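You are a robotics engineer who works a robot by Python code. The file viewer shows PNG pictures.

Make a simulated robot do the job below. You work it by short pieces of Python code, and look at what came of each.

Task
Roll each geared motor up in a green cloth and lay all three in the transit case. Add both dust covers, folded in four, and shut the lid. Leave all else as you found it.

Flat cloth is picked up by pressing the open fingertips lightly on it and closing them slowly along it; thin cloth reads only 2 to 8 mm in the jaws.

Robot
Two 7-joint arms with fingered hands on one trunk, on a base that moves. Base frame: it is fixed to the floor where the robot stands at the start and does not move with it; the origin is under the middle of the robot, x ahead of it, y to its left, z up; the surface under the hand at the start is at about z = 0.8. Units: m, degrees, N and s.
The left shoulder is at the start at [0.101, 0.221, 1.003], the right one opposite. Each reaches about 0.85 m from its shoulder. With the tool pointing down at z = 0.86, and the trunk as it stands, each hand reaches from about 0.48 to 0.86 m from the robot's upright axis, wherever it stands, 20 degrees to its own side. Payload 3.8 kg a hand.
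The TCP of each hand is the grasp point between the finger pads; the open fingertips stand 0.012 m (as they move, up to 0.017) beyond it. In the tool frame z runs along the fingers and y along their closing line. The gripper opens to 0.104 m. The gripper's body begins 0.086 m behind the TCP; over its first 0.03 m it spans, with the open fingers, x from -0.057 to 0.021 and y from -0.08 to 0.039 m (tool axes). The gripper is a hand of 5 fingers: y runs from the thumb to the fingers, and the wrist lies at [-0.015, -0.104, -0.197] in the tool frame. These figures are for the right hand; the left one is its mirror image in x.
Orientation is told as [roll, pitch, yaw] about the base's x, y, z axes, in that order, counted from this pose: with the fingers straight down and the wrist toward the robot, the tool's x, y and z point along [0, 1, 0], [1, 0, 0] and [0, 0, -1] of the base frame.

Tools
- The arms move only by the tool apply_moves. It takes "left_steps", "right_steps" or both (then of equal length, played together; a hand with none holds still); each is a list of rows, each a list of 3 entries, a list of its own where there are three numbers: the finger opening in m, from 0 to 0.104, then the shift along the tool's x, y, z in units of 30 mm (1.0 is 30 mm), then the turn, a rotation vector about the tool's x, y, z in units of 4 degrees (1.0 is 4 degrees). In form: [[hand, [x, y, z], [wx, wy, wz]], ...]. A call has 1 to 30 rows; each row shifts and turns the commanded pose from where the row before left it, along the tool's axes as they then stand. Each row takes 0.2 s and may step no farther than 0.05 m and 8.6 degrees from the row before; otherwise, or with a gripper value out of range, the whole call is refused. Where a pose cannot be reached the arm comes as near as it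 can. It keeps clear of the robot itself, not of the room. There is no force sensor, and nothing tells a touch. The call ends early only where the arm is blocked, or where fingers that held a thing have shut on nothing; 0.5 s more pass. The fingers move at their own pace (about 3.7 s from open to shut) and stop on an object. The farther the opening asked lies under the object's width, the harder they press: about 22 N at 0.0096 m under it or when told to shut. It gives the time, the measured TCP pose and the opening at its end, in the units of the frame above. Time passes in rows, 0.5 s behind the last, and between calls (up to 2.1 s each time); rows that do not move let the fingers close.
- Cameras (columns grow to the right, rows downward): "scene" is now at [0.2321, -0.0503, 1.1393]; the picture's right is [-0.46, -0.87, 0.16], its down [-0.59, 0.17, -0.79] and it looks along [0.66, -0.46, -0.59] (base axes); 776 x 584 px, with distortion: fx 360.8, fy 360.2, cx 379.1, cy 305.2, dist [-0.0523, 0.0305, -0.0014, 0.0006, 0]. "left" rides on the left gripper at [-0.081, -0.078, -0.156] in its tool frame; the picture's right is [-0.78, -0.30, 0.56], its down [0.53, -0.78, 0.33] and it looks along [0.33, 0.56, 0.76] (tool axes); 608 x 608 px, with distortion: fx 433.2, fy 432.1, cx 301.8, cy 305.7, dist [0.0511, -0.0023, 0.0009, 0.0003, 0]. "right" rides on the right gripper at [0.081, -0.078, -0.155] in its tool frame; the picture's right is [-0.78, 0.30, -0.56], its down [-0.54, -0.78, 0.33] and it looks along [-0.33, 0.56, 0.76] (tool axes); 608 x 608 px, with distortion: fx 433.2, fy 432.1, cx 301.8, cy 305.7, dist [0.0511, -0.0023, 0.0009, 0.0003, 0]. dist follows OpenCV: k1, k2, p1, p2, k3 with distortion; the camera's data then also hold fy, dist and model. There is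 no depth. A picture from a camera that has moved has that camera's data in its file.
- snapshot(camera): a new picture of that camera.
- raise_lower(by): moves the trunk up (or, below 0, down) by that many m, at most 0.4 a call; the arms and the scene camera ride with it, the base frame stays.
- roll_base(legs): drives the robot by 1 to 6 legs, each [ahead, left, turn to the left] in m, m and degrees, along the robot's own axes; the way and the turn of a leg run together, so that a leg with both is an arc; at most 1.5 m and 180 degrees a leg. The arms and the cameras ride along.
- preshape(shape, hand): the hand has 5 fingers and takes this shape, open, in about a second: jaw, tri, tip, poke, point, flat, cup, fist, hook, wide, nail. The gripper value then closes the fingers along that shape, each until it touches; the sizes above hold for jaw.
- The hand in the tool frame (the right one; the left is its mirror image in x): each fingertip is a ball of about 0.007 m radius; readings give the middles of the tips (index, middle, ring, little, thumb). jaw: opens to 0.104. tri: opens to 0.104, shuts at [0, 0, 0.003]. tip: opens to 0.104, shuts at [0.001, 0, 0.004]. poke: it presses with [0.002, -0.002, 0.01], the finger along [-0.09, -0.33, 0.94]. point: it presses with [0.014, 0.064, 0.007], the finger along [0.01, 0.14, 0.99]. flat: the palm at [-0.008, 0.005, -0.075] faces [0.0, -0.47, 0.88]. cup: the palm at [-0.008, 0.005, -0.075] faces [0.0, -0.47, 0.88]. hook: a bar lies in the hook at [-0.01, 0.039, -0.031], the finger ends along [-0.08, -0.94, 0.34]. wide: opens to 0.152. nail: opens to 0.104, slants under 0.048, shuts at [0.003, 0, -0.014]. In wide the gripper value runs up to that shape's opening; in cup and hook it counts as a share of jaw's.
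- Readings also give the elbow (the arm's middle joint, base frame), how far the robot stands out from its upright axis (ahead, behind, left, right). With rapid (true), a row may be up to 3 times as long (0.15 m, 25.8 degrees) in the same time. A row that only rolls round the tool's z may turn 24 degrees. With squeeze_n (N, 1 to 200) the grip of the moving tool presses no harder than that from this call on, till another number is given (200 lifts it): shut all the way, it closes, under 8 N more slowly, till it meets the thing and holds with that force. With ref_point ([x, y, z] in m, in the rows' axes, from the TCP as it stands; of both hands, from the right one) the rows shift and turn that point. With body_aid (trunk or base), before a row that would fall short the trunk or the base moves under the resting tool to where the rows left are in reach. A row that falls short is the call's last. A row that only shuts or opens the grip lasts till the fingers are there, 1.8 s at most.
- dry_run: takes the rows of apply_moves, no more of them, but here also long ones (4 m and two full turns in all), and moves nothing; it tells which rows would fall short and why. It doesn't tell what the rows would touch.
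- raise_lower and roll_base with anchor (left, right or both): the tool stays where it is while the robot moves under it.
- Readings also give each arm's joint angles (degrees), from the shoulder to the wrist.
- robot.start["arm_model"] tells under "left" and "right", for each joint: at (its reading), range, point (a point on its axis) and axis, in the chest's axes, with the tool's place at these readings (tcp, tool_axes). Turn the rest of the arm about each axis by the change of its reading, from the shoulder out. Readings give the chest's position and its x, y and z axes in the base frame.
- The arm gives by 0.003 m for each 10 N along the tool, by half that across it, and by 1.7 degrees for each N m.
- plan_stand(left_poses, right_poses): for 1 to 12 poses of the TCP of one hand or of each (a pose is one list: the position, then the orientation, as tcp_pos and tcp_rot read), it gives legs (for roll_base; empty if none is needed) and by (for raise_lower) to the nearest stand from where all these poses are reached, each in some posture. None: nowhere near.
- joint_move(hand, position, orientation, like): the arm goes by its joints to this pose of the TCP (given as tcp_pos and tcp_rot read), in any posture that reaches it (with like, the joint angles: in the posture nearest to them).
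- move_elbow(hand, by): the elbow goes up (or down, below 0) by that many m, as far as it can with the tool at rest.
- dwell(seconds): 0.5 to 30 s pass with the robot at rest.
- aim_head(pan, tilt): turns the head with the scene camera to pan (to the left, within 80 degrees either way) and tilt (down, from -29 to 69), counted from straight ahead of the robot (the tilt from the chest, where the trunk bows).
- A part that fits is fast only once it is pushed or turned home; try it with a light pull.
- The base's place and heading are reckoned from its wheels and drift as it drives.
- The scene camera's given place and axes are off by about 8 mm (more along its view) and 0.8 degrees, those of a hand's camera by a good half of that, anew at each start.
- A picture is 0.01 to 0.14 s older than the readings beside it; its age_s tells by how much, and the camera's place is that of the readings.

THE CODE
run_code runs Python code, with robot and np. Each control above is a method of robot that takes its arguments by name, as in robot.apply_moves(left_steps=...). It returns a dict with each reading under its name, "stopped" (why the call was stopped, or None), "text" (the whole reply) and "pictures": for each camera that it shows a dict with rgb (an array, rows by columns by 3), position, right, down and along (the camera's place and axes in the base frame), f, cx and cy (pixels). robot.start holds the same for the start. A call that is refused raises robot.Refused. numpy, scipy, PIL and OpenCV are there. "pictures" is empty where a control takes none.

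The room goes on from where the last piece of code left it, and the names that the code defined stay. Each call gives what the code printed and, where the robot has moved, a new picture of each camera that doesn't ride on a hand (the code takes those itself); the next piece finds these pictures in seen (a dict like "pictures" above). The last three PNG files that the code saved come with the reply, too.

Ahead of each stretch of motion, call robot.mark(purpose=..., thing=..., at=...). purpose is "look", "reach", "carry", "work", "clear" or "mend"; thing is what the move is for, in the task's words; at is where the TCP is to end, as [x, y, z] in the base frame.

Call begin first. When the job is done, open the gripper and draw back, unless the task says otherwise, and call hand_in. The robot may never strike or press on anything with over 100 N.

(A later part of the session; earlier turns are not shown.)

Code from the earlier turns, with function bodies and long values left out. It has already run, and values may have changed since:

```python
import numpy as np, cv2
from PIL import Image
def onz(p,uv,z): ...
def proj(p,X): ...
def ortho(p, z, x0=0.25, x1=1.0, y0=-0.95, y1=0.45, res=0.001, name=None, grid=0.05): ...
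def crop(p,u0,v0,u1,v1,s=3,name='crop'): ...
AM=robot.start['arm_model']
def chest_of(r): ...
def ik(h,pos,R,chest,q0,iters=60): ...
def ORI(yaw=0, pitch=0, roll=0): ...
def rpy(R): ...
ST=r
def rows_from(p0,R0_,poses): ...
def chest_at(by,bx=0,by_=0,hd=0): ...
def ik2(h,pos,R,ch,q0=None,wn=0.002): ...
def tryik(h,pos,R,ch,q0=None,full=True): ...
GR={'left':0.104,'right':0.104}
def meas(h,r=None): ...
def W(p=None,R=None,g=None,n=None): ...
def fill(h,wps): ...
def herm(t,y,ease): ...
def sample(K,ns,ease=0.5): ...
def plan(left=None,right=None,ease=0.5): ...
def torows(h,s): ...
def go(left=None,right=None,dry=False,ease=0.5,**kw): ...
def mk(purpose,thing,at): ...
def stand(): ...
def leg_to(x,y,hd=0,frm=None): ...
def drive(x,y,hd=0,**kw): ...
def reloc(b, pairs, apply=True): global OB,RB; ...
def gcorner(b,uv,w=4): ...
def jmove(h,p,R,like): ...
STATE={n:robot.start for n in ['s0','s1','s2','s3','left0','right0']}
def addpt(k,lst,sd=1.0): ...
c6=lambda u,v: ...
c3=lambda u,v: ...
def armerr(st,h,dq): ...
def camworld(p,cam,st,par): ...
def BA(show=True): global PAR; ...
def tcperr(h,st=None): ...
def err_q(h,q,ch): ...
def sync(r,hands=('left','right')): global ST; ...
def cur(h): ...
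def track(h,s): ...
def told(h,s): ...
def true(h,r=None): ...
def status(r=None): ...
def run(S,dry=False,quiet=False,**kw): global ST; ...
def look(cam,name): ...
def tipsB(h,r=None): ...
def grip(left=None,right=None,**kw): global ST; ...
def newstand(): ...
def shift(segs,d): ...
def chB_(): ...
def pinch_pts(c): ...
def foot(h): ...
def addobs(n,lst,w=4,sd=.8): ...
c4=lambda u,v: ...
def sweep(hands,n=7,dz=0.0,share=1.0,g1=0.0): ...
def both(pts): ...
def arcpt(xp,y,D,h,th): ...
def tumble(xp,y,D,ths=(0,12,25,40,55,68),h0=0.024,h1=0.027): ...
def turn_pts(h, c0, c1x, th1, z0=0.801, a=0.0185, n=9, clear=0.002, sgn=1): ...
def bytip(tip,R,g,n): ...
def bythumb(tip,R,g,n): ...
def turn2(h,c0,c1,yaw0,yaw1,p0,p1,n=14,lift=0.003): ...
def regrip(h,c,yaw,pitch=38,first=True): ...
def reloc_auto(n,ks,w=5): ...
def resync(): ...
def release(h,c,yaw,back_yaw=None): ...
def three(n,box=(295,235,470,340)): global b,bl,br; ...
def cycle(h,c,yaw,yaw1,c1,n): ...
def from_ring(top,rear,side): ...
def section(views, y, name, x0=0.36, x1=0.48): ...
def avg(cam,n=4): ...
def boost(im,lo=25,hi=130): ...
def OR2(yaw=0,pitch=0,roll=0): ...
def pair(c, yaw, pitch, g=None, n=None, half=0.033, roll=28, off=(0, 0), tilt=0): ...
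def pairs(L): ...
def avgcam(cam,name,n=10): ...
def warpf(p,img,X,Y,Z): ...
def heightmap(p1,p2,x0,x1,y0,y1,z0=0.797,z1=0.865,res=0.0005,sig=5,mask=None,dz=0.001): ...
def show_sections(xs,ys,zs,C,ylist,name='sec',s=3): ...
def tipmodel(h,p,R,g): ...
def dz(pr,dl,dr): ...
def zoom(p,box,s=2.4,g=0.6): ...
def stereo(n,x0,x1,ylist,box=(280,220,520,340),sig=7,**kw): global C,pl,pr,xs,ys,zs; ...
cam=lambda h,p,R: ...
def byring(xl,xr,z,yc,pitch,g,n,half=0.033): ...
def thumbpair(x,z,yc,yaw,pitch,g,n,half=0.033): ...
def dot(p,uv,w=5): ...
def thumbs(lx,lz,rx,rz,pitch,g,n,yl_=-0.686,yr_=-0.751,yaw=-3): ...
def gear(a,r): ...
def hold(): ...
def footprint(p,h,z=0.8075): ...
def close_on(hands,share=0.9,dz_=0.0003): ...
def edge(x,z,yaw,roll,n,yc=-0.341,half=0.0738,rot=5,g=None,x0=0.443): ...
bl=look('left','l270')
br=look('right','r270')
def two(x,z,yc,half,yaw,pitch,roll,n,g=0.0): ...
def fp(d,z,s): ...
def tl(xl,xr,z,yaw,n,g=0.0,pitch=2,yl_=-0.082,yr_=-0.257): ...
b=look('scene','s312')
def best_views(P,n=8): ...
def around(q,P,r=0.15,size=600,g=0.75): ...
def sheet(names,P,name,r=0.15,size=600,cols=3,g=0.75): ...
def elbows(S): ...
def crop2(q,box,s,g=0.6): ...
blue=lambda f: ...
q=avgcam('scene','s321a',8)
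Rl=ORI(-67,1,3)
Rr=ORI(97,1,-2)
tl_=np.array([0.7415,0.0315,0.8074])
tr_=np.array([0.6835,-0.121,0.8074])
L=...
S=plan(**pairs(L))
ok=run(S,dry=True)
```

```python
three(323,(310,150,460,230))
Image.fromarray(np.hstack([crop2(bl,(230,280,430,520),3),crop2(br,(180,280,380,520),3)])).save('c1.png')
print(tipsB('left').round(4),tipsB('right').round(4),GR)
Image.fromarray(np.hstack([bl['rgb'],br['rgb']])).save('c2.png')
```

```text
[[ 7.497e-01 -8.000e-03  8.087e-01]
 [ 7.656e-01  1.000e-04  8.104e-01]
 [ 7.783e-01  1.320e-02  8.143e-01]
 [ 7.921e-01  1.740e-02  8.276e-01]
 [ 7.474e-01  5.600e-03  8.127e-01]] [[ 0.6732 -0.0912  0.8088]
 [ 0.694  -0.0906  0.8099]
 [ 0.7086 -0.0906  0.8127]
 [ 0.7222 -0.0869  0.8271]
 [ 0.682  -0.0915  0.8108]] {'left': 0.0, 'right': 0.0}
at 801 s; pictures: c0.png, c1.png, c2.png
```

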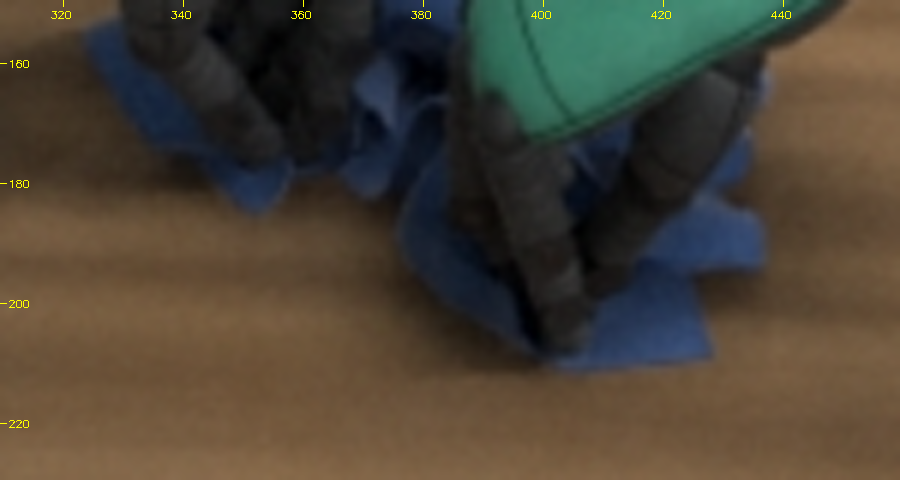

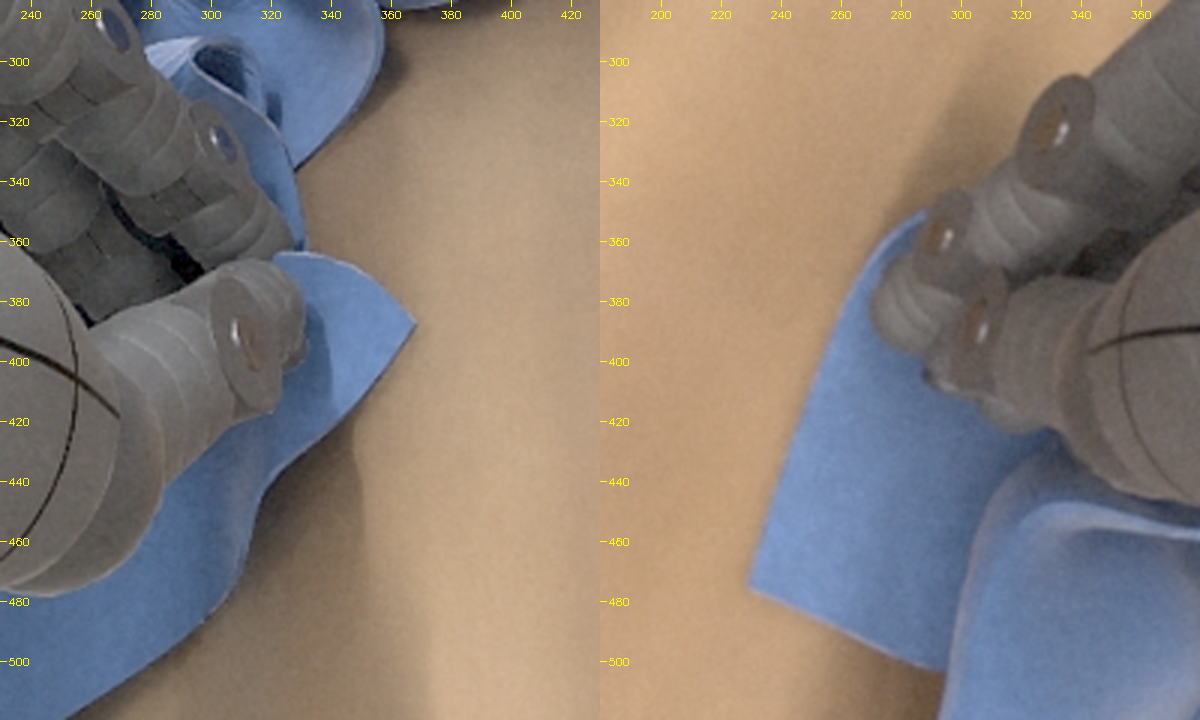

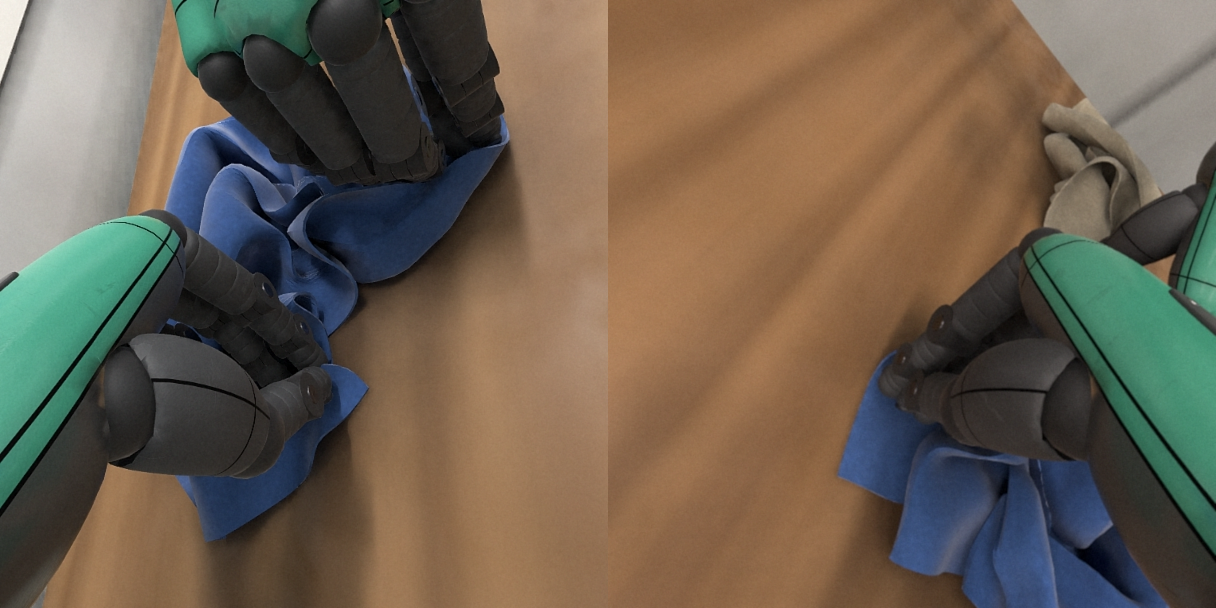

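```python
E=onz(br,[(229,476),(293,503),(250,405)],0.802); print(E.round(4))
e1=(E[2]-E[0]); e1/=np.linalg.norm(e1); e2=(E[1]-E[0]); e2/=np.linalg.norm(e2)
tr_=E[0]+0.009*e1+0.009*e2; tr_[2]=0.8066; yw=np.degrees(np.arctan2(e1[1],e1[0])); print(tr_,yw)
Rr=ORI(97,2.2,-11)
print(tipmodel('right',bythumb(tr_,Rr,0.033,1)['p'],Rr,0.033).round(4))
mk('mend','dust cover (blue)',[0.682,-0.105,0.811])
p0=cur('right')[0]
S=plan(right=[W(p0+[0,-0.001,0.008],ORI(97,1.5,-5),0.004,2),bythumb(tr_+[0,0,0.009],Rr,0.033,5),bythumb(tr_+[0,0,0.008],Rr,0.033,1),bythumb(tr_,Rr,0.033,2)])
ok=run(S,dry=True)
if ok:
    run(S); three(324,(310,150,460,230))
    Image.fromarray(np.hstack([crop2(bl,(230,280,430,520),3),crop2(dict(br,rgb=footprint(br,'right',0.802)),(180,280,380,520),3)])).save('c1.png')
    print(tipsB('right').round(4))
```

```text
[[ 0.6721 -0.1355  0.802 ]
 [ 0.7031 -0.1301  0.802 ]
 [ 0.6664 -0.1071  0.802 ]]
[ 0.67922554 -0.12513705  0.8066    ] 101.40470531432561
[[ 0.6674 -0.0787  0.8063]
 [ 0.684  -0.0767  0.8095]
 [ 0.6998 -0.0749  0.8167]
 [ 0.712  -0.0719  0.8314]
 [ 0.6793 -0.1254  0.8066]]
10 rows: every row is in reach
left B [0.7518 0.005  0.8136] lag [-0.3  0.2  0.4] ang 0.2 w 0.0 q [ 73   9 -52  35  78 -61 -58] elb [0.4  0.19 1.05]
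right B [ 0.6763 -0.1012  0.8146] lag [0.7 0.3 4.1] ang 0.4 w 0.0314 q [ 67  23 -62  60  94 -65 -78] elb [ 0.37 -0.37  1.03]
t 804.4 stopped None
[[ 0.6683 -0.078   0.8099]
 [ 0.6843 -0.0755  0.8137]
 [ 0.7003 -0.0741  0.8216]
 [ 0.7116 -0.0715  0.8355]
 [ 0.6812 -0.1256  0.8106]]
at 804 s; pictures: scene, s324.png, c0.png, c1.png
```

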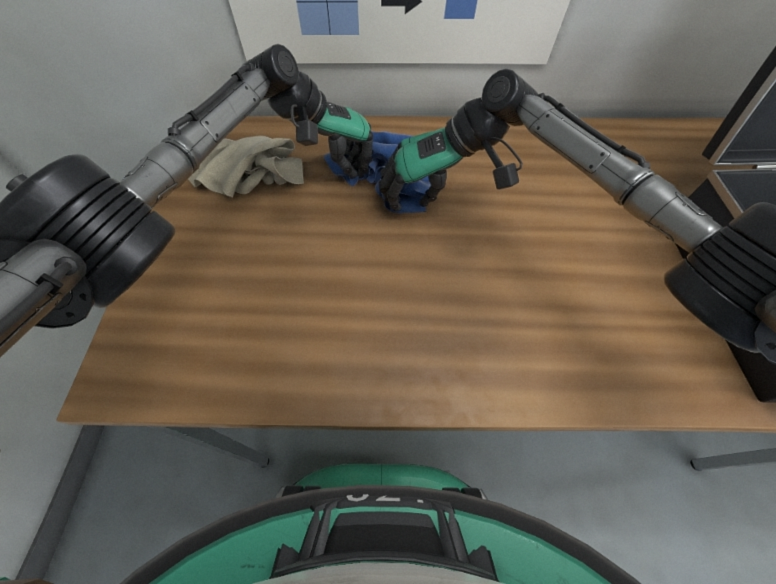

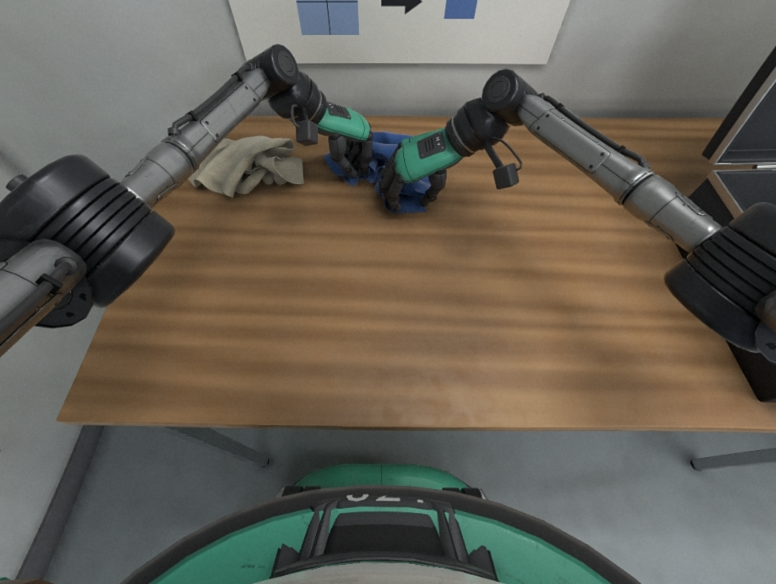

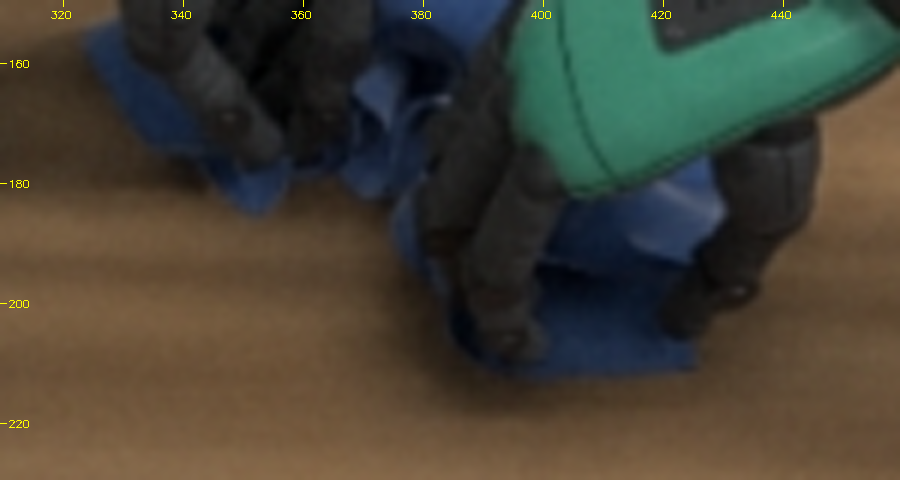

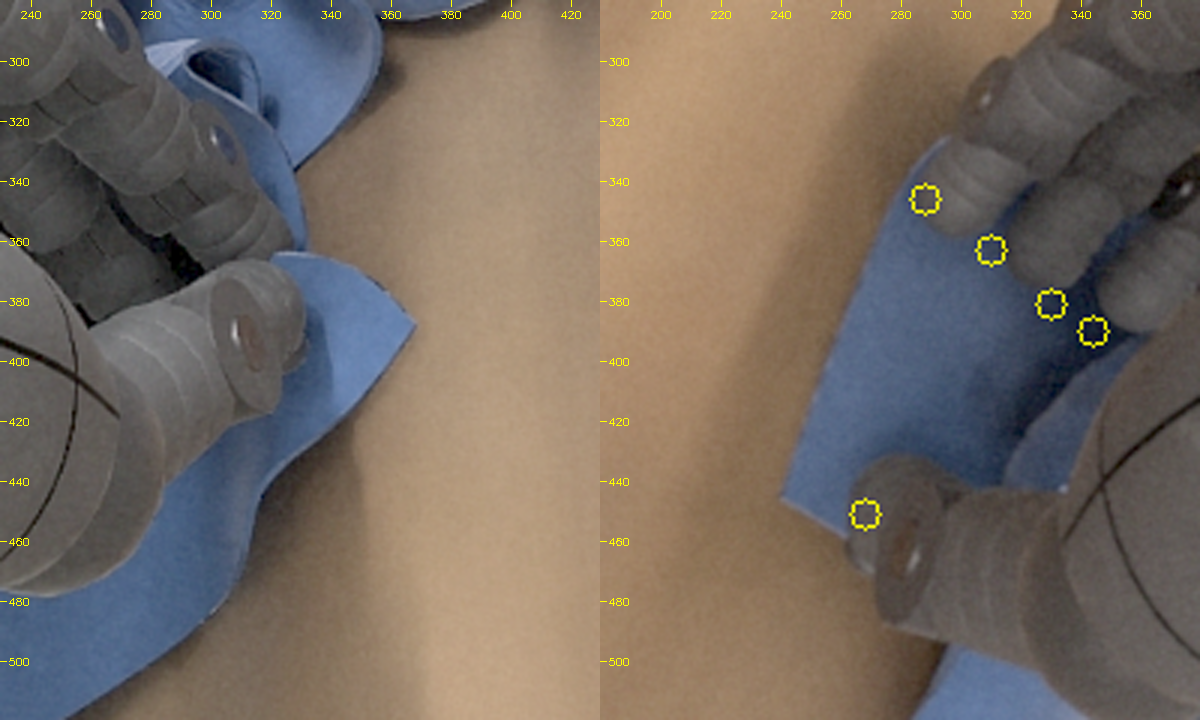

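```python
E=onz(br,[(240,445),(261,458),(262,388)],0.8035); print(E.round(4))
e1=(E[2]-E[0]); e1/=np.linalg.norm(e1); e2=(E[1]-E[0]); e2/=np.linalg.norm(e2)
t=tipsB('right'); print(np.linalg.lstsq(np.c_[e1[:2],e2[:2]],(t[:,:2]-E[0,:2]).T,rcond=None)[0].T.round(4))
print(np.array(ST['left_fingertips']).round(4))
import linecache
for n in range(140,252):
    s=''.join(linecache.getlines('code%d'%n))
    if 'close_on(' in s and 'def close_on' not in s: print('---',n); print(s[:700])
```

```text
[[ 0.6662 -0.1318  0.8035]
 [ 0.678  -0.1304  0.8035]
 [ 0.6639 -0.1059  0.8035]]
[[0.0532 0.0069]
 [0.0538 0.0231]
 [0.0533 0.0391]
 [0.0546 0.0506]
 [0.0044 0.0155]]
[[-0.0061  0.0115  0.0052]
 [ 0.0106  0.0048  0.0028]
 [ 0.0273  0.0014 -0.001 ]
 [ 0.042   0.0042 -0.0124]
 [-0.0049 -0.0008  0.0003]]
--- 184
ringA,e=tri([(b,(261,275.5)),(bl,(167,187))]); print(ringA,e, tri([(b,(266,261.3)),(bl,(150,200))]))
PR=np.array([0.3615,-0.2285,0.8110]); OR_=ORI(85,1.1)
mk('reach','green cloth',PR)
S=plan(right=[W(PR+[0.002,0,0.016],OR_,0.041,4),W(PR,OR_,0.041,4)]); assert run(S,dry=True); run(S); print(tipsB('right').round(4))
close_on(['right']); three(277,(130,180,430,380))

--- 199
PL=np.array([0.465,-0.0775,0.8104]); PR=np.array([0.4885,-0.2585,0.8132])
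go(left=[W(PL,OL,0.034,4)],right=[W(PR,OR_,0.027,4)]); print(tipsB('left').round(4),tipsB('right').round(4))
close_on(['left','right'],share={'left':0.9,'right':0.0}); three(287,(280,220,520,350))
at 804 s; pictures: none, as the robot has not moved
```

```python
for k in ('r319','r321','r322','r323','r324'):
    st=STATE[k]; print(k,st['right_width'],np.array(st['right_fingertips'])[[0,1,2,4]].round(4).tolist(), st['right_tcp_rot'])
for k in ('l319','l321','l322','l323','l324'):
    st=STATE[k]; print(k,st['left_width'],np.array(st['left_fingertips'])[[0,1,2,4]].round(4).tolist())
for k in STATE:
    st=STATE[k]
    if k[0]=='r' and 'right_width' in st and st['right_width']<0.012: print(k,st['right_width'],np.array(st['right_fingertips'])[[0,1,4]].round(4).tolist(),st['right_tcp_pos'][2])
```

```text
r319 0.034 [[0.0059, 0.0249, 0.0038], [-0.0115, 0.025, 0.004], [-0.0282, 0.0251, 0.0002], [0.0, -0.0258, 0.003]] [-0.2, -1.3, 62.9]
r321 0.0304 [[0.0057, 0.0222, 0.0043], [-0.0108, 0.0231, 0.0035], [-0.0288, 0.0225, -0.0002], [0.0003, -0.0228, 0.0037]] [-2.2, -1.3, 90.0]
r322 0.0271 [[0.0056, 0.0201, 0.0036], [-0.0107, 0.0199, 0.0039], [-0.0272, 0.021, 0.0003], [-0.0008, -0.0223, 0.0028]] [-2.4, -1.0, 88.0]
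r323 0.0 [[0.0071, 0.0035, 0.0042], [-0.0136, 0.0016, 0.0038], [-0.0282, -0.0001, 0.0015], [-0.0016, 0.0022, 0.0025]] [-2.2, -1.2, 88.0]
r324 0.0314 [[0.0061, 0.0239, 0.0045], [-0.0106, 0.0245, 0.004], [-0.0278, 0.0241, -0.0006], [-0.0011, -0.0249, 0.0033]] [-11.4, -2.2, 88.3]
l319 0.0389 [[-0.0063, 0.0261, 0.0032], [0.0108, 0.0267, 0.0034], [0.0266, 0.0271, -0.0009], [-0.0001, -0.0269, 0.003]]
l321 0.0327 [[-0.0054, 0.0227, 0.0046], [0.0108, 0.0242, 0.004], [0.0266, 0.0221, -0.0002], [-0.0001, -0.0242, 0.0033]]
l322 0.0307 [[-0.0064, 0.0215, 0.0032], [0.0114, 0.0221, 0.0042], [0.0264, 0.0221, -0.0005], [0.0006, -0.0218, 0.0025]]
l323 0.0026 [[-0.0074, 0.0107, 0.0043], [0.0104, 0.0095, 0.0035], [0.0274, 0.0026, 0.0004], [-0.004, -0.0026, 0.0003]]
l324 0.0 [[-0.0061, 0.0115, 0.0052], [0.0106, 0.0048, 0.0028], [0.0273, 0.0014, -0.001], [-0.0049, -0.0008, 0.0003]]
r14 0.0 [[0.0073, 0.0015, 0.0049], [-0.0119, 0.0015, 0.0038], [-0.0009, -0.0053, 0.0029]] 0.8076
r15 0.0 [[0.0069, -0.0022, 0.0033], [-0.0136, 0.003, 0.0035], [-0.0026, -0.0007, 0.002]] 0.8554
r16 0.0 [[0.0069, -0.001, 0.0025], [-0.014, 0.0044, 0.0056], [-0.0025, -0.0002, 0.0016]] 0.8518
r17 0.0 [[0.0052, -0.0005, 0.0034], [-0.014, 0.0044, 0.0056], [-0.0032, 0.0, 0.0016]] 0.8255
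r19 0.004 [[0.0064, 0.0088, 0.0039], [-0.0114, 0.0091, 0.004], [-0.0001, -0.0101, 0.003]] 0.8151
r20 0.005 [[0.0064, 0.0088, 0.0039], [-0.0114, 0.0091, 0.004], [-0.0001, -0.0088, 0.0031]] 0.8441
r21 0.0056 [[0.0064, 0.0088, 0.0039], [-0.0114, 0.0091, 0.004], [-0.0001, -0.0096, 0.0018]] 0.8199
r22 0.0056 [[0.0064, 0.0088, 0.0039], [-0.0114, 0.0091, 0.004], [-0.0001, -0.0096, 0.0018]] 0.8766
r23 0.0056 [[0.0064, 0.0088, 0.0039], [-0.0114, 0.0091, 0.004], [-0.0001, -0.0096, 0.0018]] 0.8764
r24 0.0056 [[0.0064, 0.0088, 0.0039], [-0.0114, 0.0091, 0.004], [-0.0001, -0.0096, 0.0018]] 0.8763
r25 0.0056 [[0.0064, 0.0088, 0.0039], [-0.0114, 0.0091, 0.004], [-0.0001, -0.0096, 0.0018]] 0.8766
r26 0.0056 [[0.0064, 0.0088, 0.0039], [-0.0114, 0.0091, 0.004], [-0.0001, -0.0096, 0.0018]] 0.8767
r27 0.0056 [[0.0064, 0.0088, 0.0039], [-0.0114, 0.0091, 0.004], [-0.0001, -0.0096, 0.0018]] 0.8767
r28 0.0056 [[0.0064, 0.0088, 0.0039], [-0.0114, 0.0091, 0.004], [-0.0001, -0.0096, 0.0018]] 0.8764
r29 0.0056 [[0.0064, 0.0088, 0.0039], [-0.0114, 0.0091, 0.004], [-0.0001, -0.0096, 0.0018]] 0.8766
r30 0.0056 [[0.0064, 0.0088, 0.0039], [-0.0114, 0.0091, 0.004], [-0.0001, -0.0096, 0.0018]] 0.8765
r34 0.0 [[0.0074, 0.0041, 0.0033], [-0.012, 0.0013, 0.0031], [-0.0002, -0.0036, 0.002]] 0.8554
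r36 0.0043 [[0.0067, 0.0105, 0.0042], [-0.01, 0.0057, 0.002], [0.0013, -0.0018, -0.0002]] 0.8087
r37 0.004 [[0.0038, 0.0126, 0.0052], [-0.0113, 0.0068, 0.0015], [-0.0003, -0.0006, -0.0013]] 0.8265
r214 0.0 [[0.007, 0.0053, 0.0053], [-0.0109, 0.0024, 0.0051], [-0.0001, -0.0051, 0.0044]] 0.8096
r216 0.0 [[0.0065, 0.0084, 0.0035], [-0.0131, 0.0083, 0.0035], [0.0001, 0.0036, -0.0009]] 0.8567
r217 0.0 [[0.0065, 0.0084, 0.0035], [-0.0131, 0.0083, 0.0035], [0.0001, 0.0036, -0.0009]] 0.8266
r260 0.0069 [[0.005, 0.0103, 0.0038], [-0.0098, 0.0074, 0.0023], [0.0004, -0.0023, 0.0004]] 0.8091
r261 0.0026 [[0.0085, 0.0093, 0.0038], [-0.0109, 0.0077, 0.003], [0.0015, -0.0015, 0.0001]] 0.9723
r262 0.0026 [[0.0085, 0.0093, 0.0038], [-0.0109, 0.0077, 0.003], [0.0015, -0.0015, 0.0001]] 1.1229
r263 0.0026 [[0.0085, 0.0093, 0.0038], [-0.0109, 0.0077, 0.003], [0.0015, -0.0015, 0.0001]] 0.8254
r264 0.0026 [[0.0085, 0.0093, 0.0038], [-0.0109, 0.0077, 0.003], [0.0015, -0.0015, 0.0001]] 0.8254
r269 0.0066 [[0.0078, 0.0097, 0.0034], [-0.0112, 0.0098, 0.0033], [0.0011, -0.0038, 0.0006]] 0.8429
r270 0.0066 [[0.0078, 0.0097, 0.0034], [-0.0112, 0.0098, 0.0033], [0.0011, -0.0038, 0.0006]] 0.8428
r271 0.0066 [[0.0078, 0.0097, 0.0034], [-0.0112, 0.0098, 0.0033], [0.0011, -0.0038, 0.0006]] 0.9294
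r272 0.0026 [[0.0086, 0.0104, 0.0036], [-0.0117, 0.0077, 0.003], [0.0012, -0.0014, 0.0012]] 1.1218
r273 0.0023 [[0.0086, 0.0104, 0.0036], [-0.0114, 0.007, 0.0033], [0.0005, -0.0008, 0.0004]] 0.8151
r273a 0.0023 [[0.0086, 0.0104, 0.0036], [-0.0114, 0.007, 0.0033], [0.0005, -0.0008, 0.0004]] 0.8151
r277 0.005 [[0.0078, 0.0108, 0.0037], [-0.0113, 0.0082, 0.0028], [0.0013, -0.0017, 0.0001]] 0.8076
r278 0.0046 [[0.0074, 0.0094, 0.0044], [-0.0109, 0.0074, 0.003], [0.0006, -0.002, -0.0003]] 0.8262
r287 0.0046 [[0.0078, 0.0108, 0.0044], [-0.0101, 0.0045, 0.0004], [0.0, 0.0029, -0.002]] 0.8088
r288 0.0007 [[0.0093, 0.0097, 0.0054], [-0.0108, 0.0029, 0.0014], [0.0005, 0.0044, -0.0025]] 0.8932
r288a 0.0007 [[0.0093, 0.0097, 0.0054], [-0.0108, 0.0029, 0.0014], [0.0005, 0.0044, -0.0025]] 0.8932
r289 0.0007 [[0.0093, 0.0097, 0.0054], [-0.0108, 0.0029, 0.0014], [0.0005, 0.0044, -0.0025]] 0.9323
r323 0.0 [[0.0071, 0.0035, 0.0042], [-0.0136, 0.0016, 0.0038], [-0.0016, 0.0022, 0.0025]] 0.809
at 804 s; pictures: none, as the robot has not moved
```

```python
def byindex(h,tip,R,g,n):
    return W(np.array(tip)-R@np.array([0.006 if h=='right' else -0.006,g/2+0.007,0.004]),R,g,n)
ti=tipmodel('right',*cur('right'),GR['right'])[0]; print(ti)
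S=plan(right=[byindex('right',ti+[0,0,0.002],ORI(98,-3,-10),0.033,1),byindex('right',ti+[0,0,0.002],ORI(99,-3.5,-10),0.0275,2),byindex('right',ti+[0,0,0.0008],ORI(99,3.3,-9),0.0275,2)])
print(tipmodel('right',*S['right'][-1]).round(4))
run(S); print(tipsB('right').round(4))
br=look('right','r325'); Image.fromarray(crop2(dict(br,rgb=footprint(br,'right',0.8035)),(180,280,380,520),3)).save('c1.png')
```

```text
[ 0.66743439 -0.0787247   0.80626416]
[[ 0.6674 -0.0787  0.8071]
 [ 0.684  -0.0761  0.8097]
 [ 0.7    -0.0738  0.8163]
 [ 0.7126 -0.0705  0.8306]
 [ 0.6801 -0.1195  0.8066]]
left B [0.7518 0.005  0.8137] lag [-0.3  0.2  0.5] ang 0.2 w 0.0 q [ 73   9 -52  35  78 -61 -58] elb [0.4  0.19 1.05]
right B [ 0.6766 -0.0984  0.8145] lag [0.3 0.2 3.7] ang 0.3 w 0.0271 q [ 68  20 -61  55  96 -69 -82] elb [ 0.38 -0.35  1.03]
t 805.9 stopped None
[[ 0.6677 -0.0786  0.8112]
 [ 0.6845 -0.076   0.8132]
 [ 0.7    -0.0731  0.8204]
 [ 0.7117 -0.0689  0.8347]
 [ 0.6807 -0.1185  0.8104]]
at 806 s; pictures: scene, r325.png, c1.png
```

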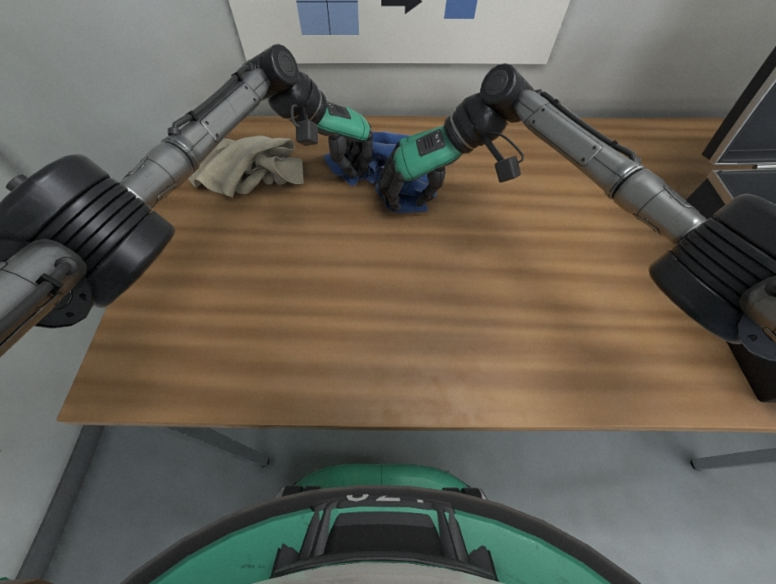

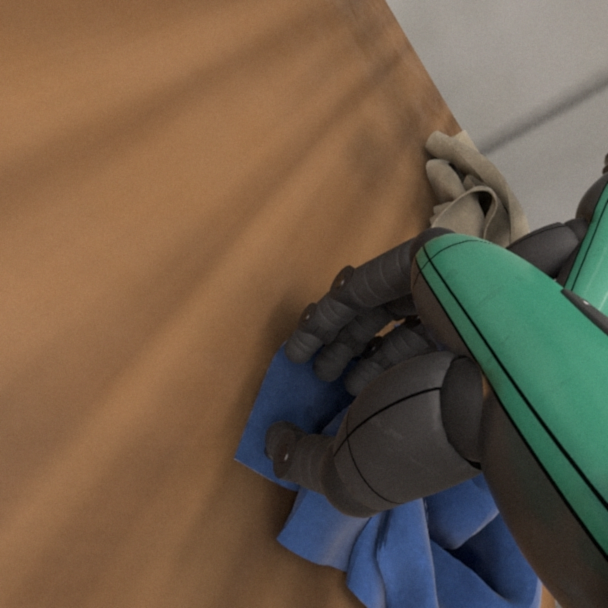

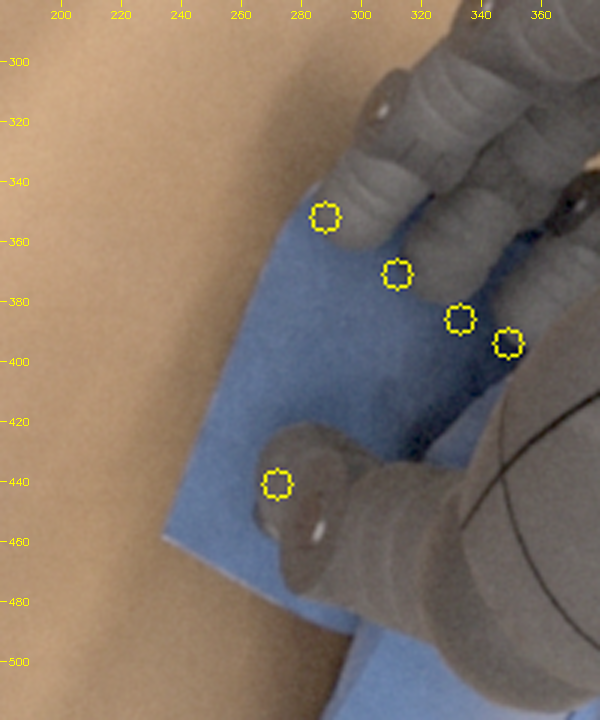

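```python
mk('work','dust cover (blue)',[0.675,-0.09,0.812])
try: close_on(['right'],share=0.9,dz_=0.0008)
except RuntimeError as e: print(e)
three(326,(310,150,460,230))
Image.fromarray(np.hstack([crop2(bl,(230,280,430,520),3),crop2(br,(180,280,380,520),3)])).save('c1.png')
```

```text
left B [0.752  0.0051 0.8136] lag [-0.1  0.3  0.4] ang 0.1 w 0.0 q [ 73   9 -52  35  78 -62 -58] elb [0.4  0.19 1.05]
right B [ 0.6756 -0.0916  0.8135] lag [0.3 0.4 2.3] ang 0.3 w 0.0059 q [ 68  20 -61  54  95 -69 -82] elb [ 0.38 -0.35  1.03]
t 808.5 stopped None
right [[0.008, 0.0097, 0.0044], [-0.0106, 0.0079, 0.0022], [0.0009, 0.0002, -0.0011]]
at 809 s; pictures: scene, s326.png, c0.png, c1.png
```

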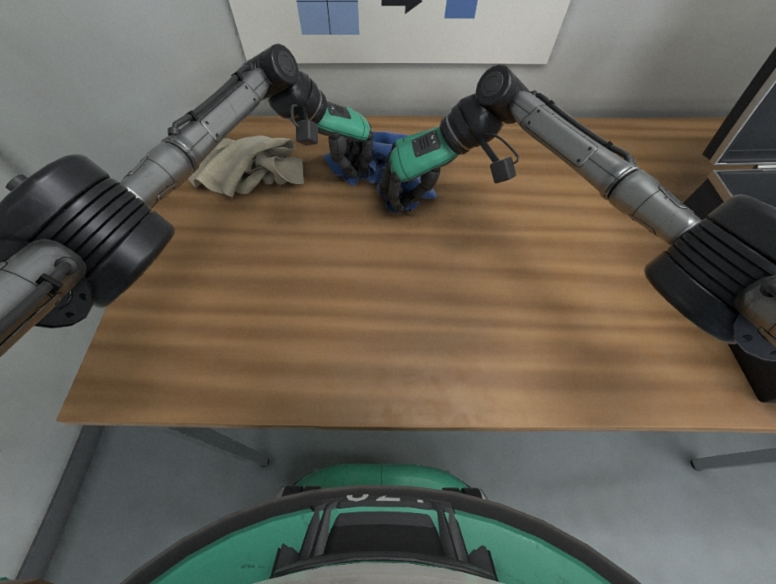

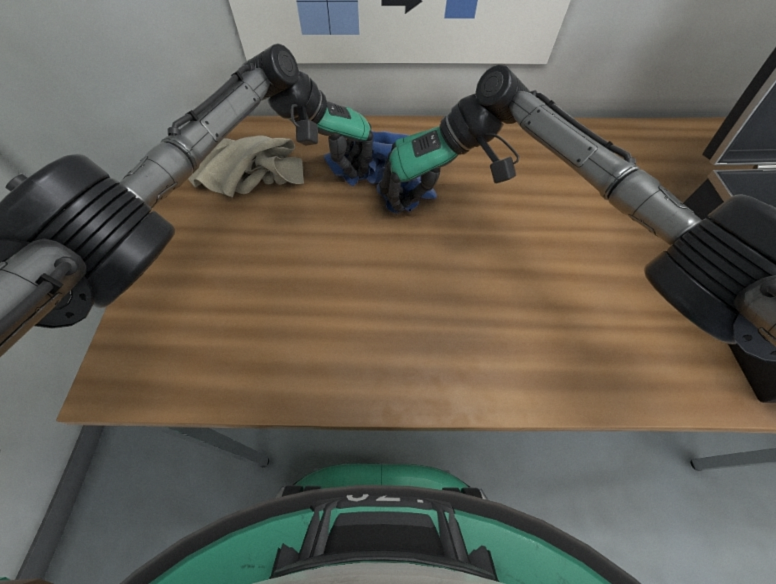

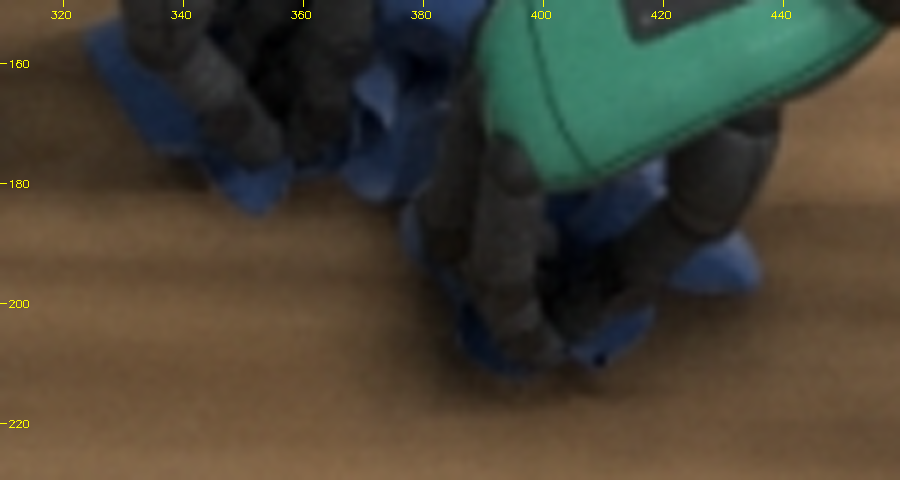

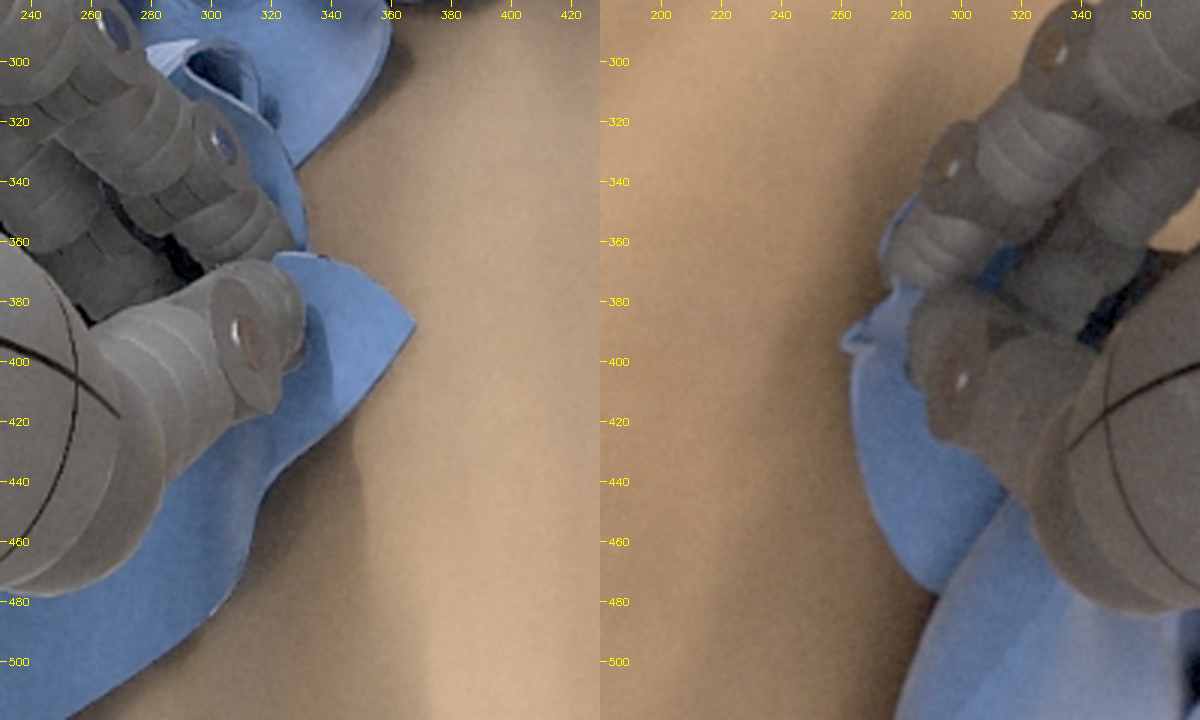

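```python
mk('work','dust cover (blue)',[0.63,-0.07,0.98])
L=[(W([0.745,0.008,0.835],ORI(-67,1,3),0.0,3),W([0.674,-0.095,0.835],ORI(95,3,-8),0.0,3)),
   (W([0.695,0.018,0.90],ORI(-66,1,1),0.0,4),W([0.66,-0.13,0.90],ORI(80,2,-4),0.0,4)),
   (W([0.63,0.022,0.98],ORI(-62,1),0.0,5),W([0.63,-0.162,0.98],ORI(64,1),0.0,5))]
S=plan(**pairs(L)); ok=run(S,dry=True); elbows(S)
if ok:
    run(S); three(327,(260,60,520,260))
```

```text
12 rows: every row is in reach
left elbow zmin 1.04 end [0.36 0.32 1.05] margin 32.0 j 1 qend [ 70.  35. -49.  93.  78. -77. -17.]
right elbow zmin 1.03 end [ 0.34 -0.46  1.08] margin 43.0 j 5 qend [ 76.  44. -57.  93.  88. -72. -22.]
left B [0.6308 0.0227 0.9786] lag [ 0.8  0.8 -1.4] ang 0.3 w 0.0 q [ 69  35 -48  93  78 -78 -18] elb [0.35 0.32 1.05]
right B [ 0.6307 -0.162   0.9789] lag [ 0.6 -0.1 -1.1] ang 0.3 w 0.0013 q [ 76  44 -59  92  89 -71 -22] elb [ 0.34 -0.46  1.09]
t 811.5 stopped None
at 813 s; pictures: scene, s327.png, c0.png, c1.png
```

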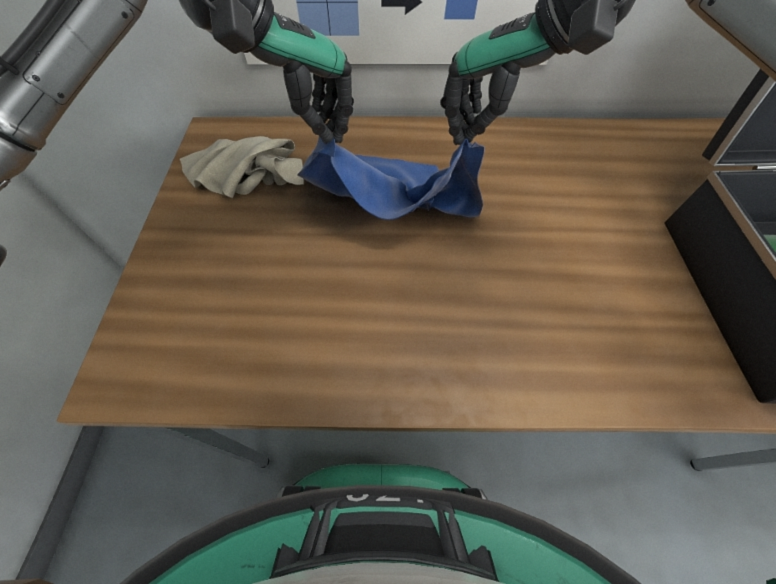

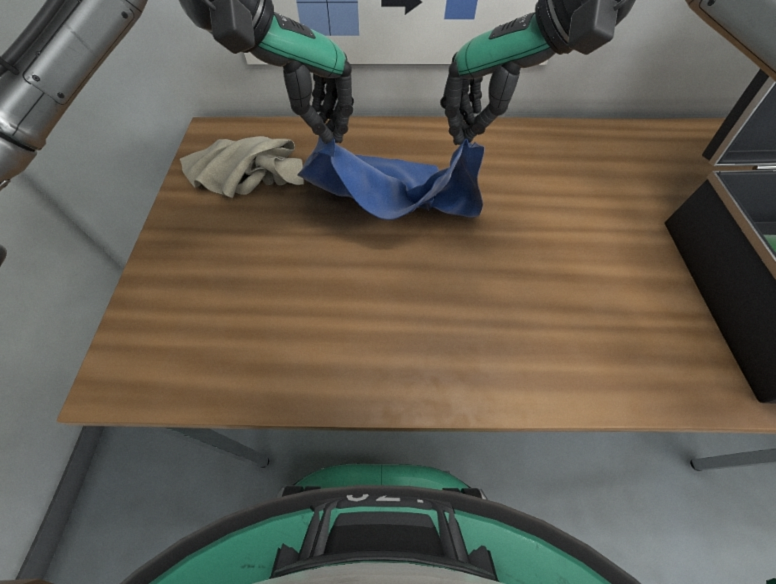

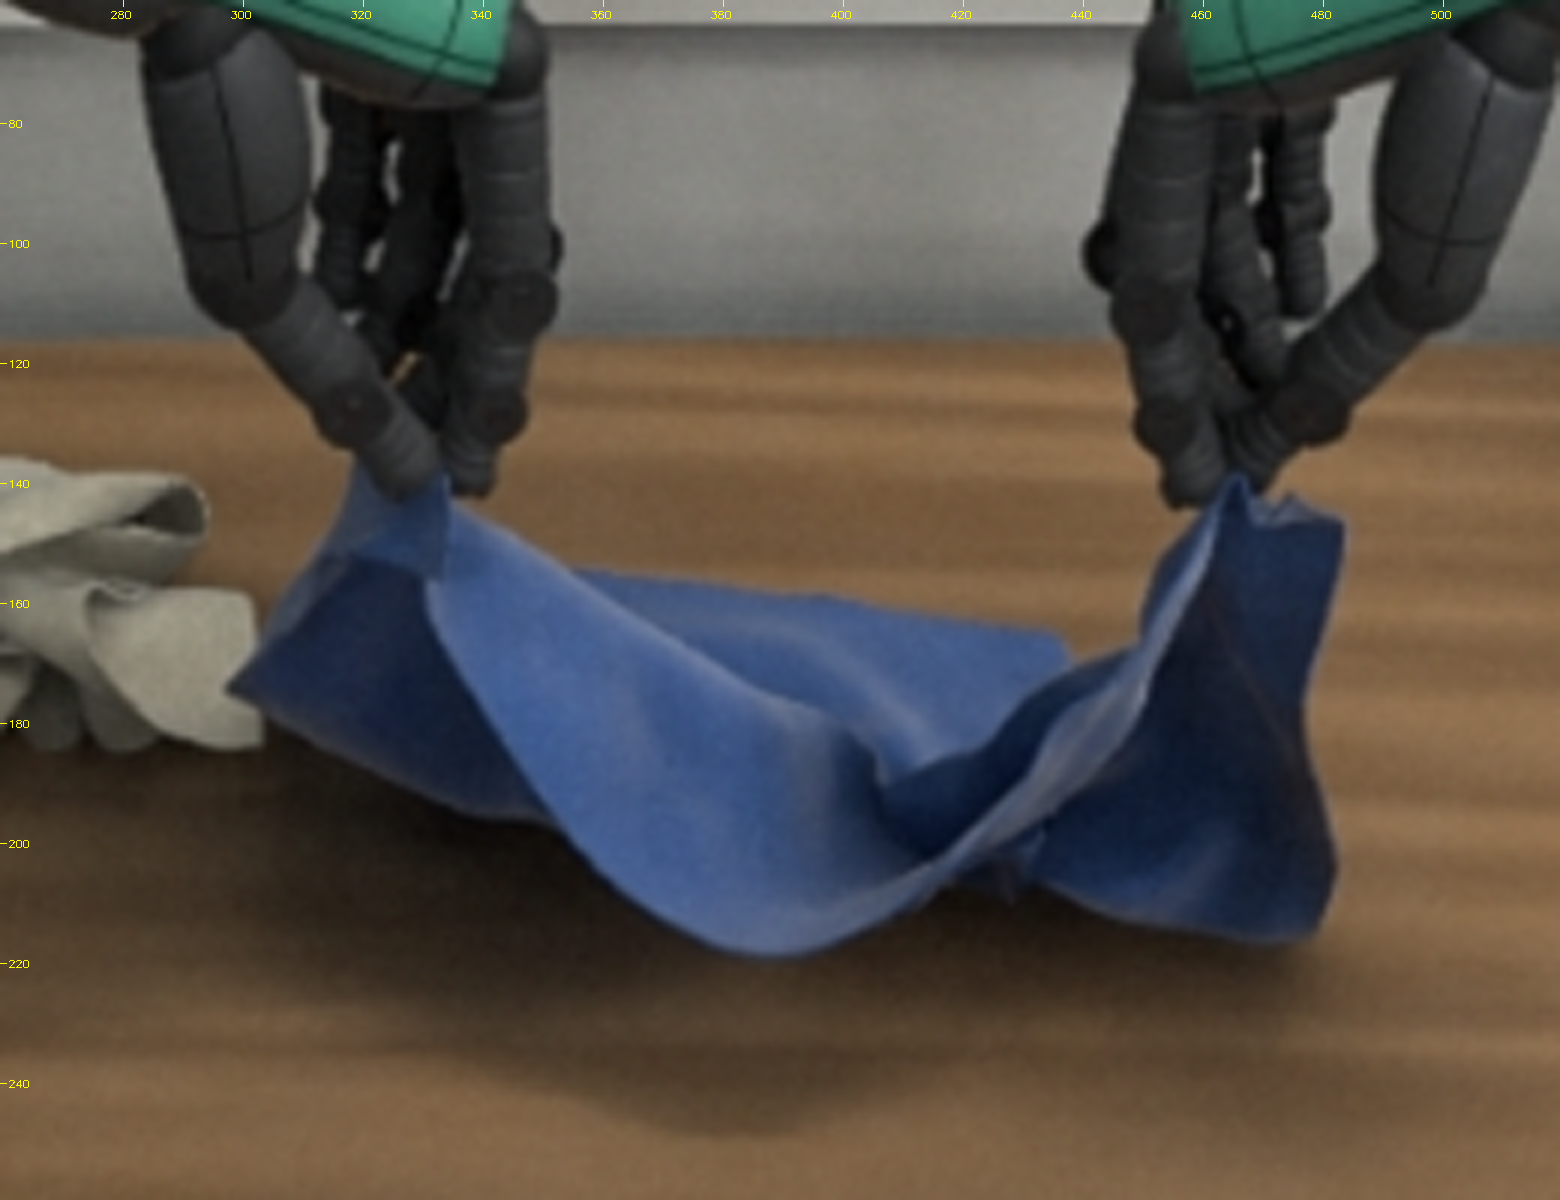

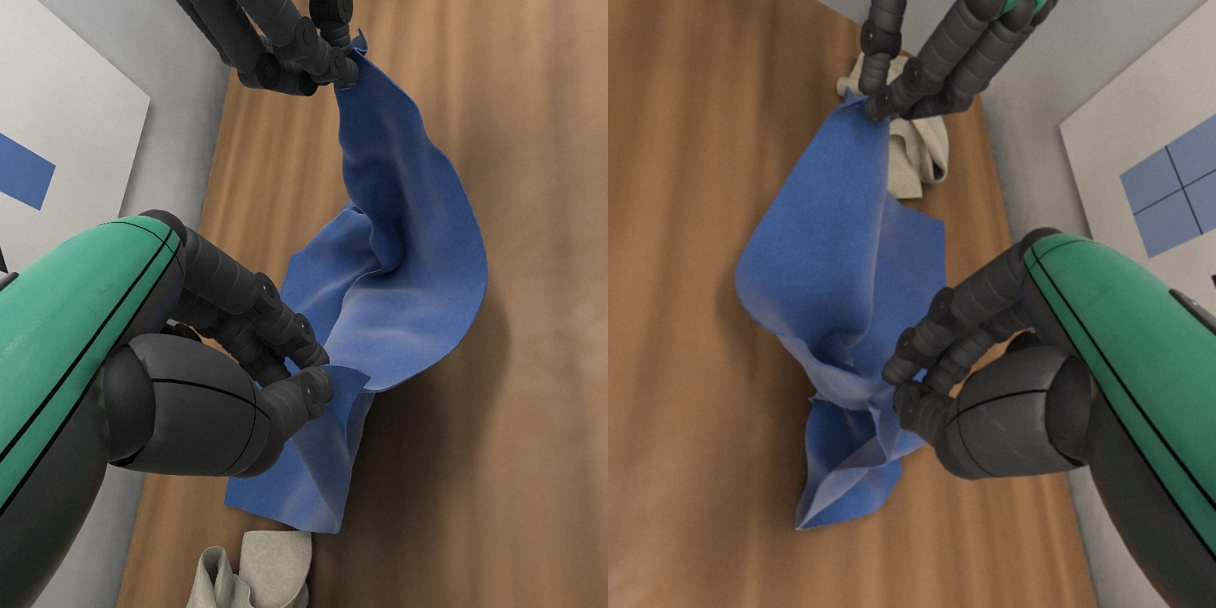

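```python
from scipy.interpolate import splprep,splev,CubicSpline
from scipy.optimize import least_squares
from scipy.spatial import cKDTree
def dens(P,n=300):
    P=np.array(P,float); t=np.r_[0,np.cumsum(np.linalg.norm(np.diff(P,axis=0),axis=1))]; return CubicSpline(t,P)(np.linspace(0,t[-1],n))
def fitcurve(obs,A,Bp,K=8,init=None):
    A=np.array(A); Bp=np.array(Bp); t=np.linspace(0,1,K); tt=np.linspace(0,1,200)
    P0=A+(Bp-A)*t[:,None]+(np.array(init) if init is not None else 0)*np.sin(np.pi*t)[:,None]
    D=[(q,dens(uv,60)) for q,uv in obs]
    def curve(x): return CubicSpline(t,np.vstack([A,x.reshape(-1,3),Bp]))(tt)
    def res(x):
        Cv=curve(x); out=[]
        for q,uv in D: out.append(cKDTree(proj(q,Cv)).query(uv)[0])
        Pk=np.vstack([A,x.reshape(-1,3),Bp]); d=np.linalg.norm(np.diff(Pk,axis=0),axis=1)
        return np.r_[np.concatenate(out),(d-d.mean())*300,np.diff(Pk,2,axis=0).ravel()*30]
    s=least_squares(res,P0[1:-1].ravel(),x_scale=0.01,diff_step=1e-4); Cv=curve(s.x)
    return Cv,np.linalg.norm(np.diff(Cv,axis=0),axis=1).sum(),np.sqrt(np.mean(s.fun**2))
sc=[(331.7,160),(343.3,183.3),(355,201.7),(370,213.3),(388.3,219.2),(410,212.5),(426.7,201.7),(438.3,190),(450.8,176.7),(460,153.3)]
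lc=[(362,387),(385,389),(420,372),(455,348),(478,315),(487,270),(482,235),(470,195),(450,158),(428,138),(415,103),(385,72)]
rc=[(222,113),(192,160),(157,215),(132,258),(127,280),(137,310),(167,335),(192,365)]
A=true('left')[0]+[-0.003,-0.003,-0.003]; Bp=true('right')[0]+[-0.003,0.003,-0.003]
Cv,Ln,e=fitcurve([(b,sc),(bl,lc),(br,rc)],A,Bp,init=[-0.05,0,-0.07]); print(Ln,e); print(Cv[::20].round(3))
```

```text
0.31465802986810026 2.2617612033903955
[[ 0.628  0.02   0.976]
 [ 0.613  0.015  0.943]
 [ 0.605  0.002  0.914]
 [ 0.598 -0.015  0.89 ]
 [ 0.588 -0.036  0.874]
 [ 0.581 -0.065  0.875]
 [ 0.579 -0.088  0.886]
 [ 0.582 -0.101  0.9  ]
 [ 0.591 -0.126  0.925]
 [ 0.607 -0.152  0.955]]
at 813 s; pictures: none, as the robot has not moved
```

```python
ch=chB_(); qr=np.array(ST['right_joint angles']); ql=np.array(ST['left_joint angles'])
print(ch[0].round(3), {h:np.array(AM[h]['range']).round().tolist() for h in ('right',)})
for yaw,pit,rol in [(64,1,0),(64,20,0),(64,20,-20),(45,20,0),(45,30,-15),(30,30,0),(64,35,-15),(80,25,-25)]:
    print((yaw,pit,rol),' | '.join(' '.join(tryik('right',[x,-0.24,z],ORI(yaw,pit,rol),ch,qr,False) for x in (0.42,0.46,0.50,0.56,0.62,0.70)) for z in (1.19,1.10,0.92,0.82)))
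```

```text
[ 0.086 -0.055  1.16 ] {'right': [[-66.0, 170.0], [-23.0, 147.0], [-147.0, 147.0], [2.0, 144.0], [-164.0, 164.0], [-115.0, 115.0], [-172.0, 172.0]]}
(64, 1, 0)  22  29  28  29  24  24 |  11  19  27  37  35  32 |   4  12  21  35  49  45 |  11  18  27  40  55  50
(64, 20, 0)  15  22  29  39  38  34 |   6  13  21  34  43  40 |   6  13  21  33  48  48 |  15  22  29  41  56  54
(64, 20, -20)   6  12  18  30  42  45 |   -   3  10  22  35  51 |   -   3  10  22  35  56 |   7  13  19  31  43  64
(45, 20, 0)   6  12  18  30  42  46 |   -   3  10  22  35  53 |   -   2   9  21  35  55 |   6  12  19  30  43  63
(45, 30, -15)   -   2   8  19  31  49 |   -   -   1  12  25  43 |   -   -   4  15  28  46 |   5  10  16  26  38  56
(30, 30, 0)   -   -   5  16  28  46 |   -   -   -   9  21  40 |   -   -   1  12  24  43 |   3   8  14  23  35  53
(64, 35, -15)   5  12  18  30  43  48 |   -   6  13  25  38  50 |   5   9   1  30  43  56 |  18  23  30  39  41  51
(80, 25, -25)  11  18  25  37  39  36 |   3  11  18  31  45  40 |   6  13  20  32  46  48 |   1  23  30  42  47  51
at 813 s; pictures: none, as the robot has not moved
```

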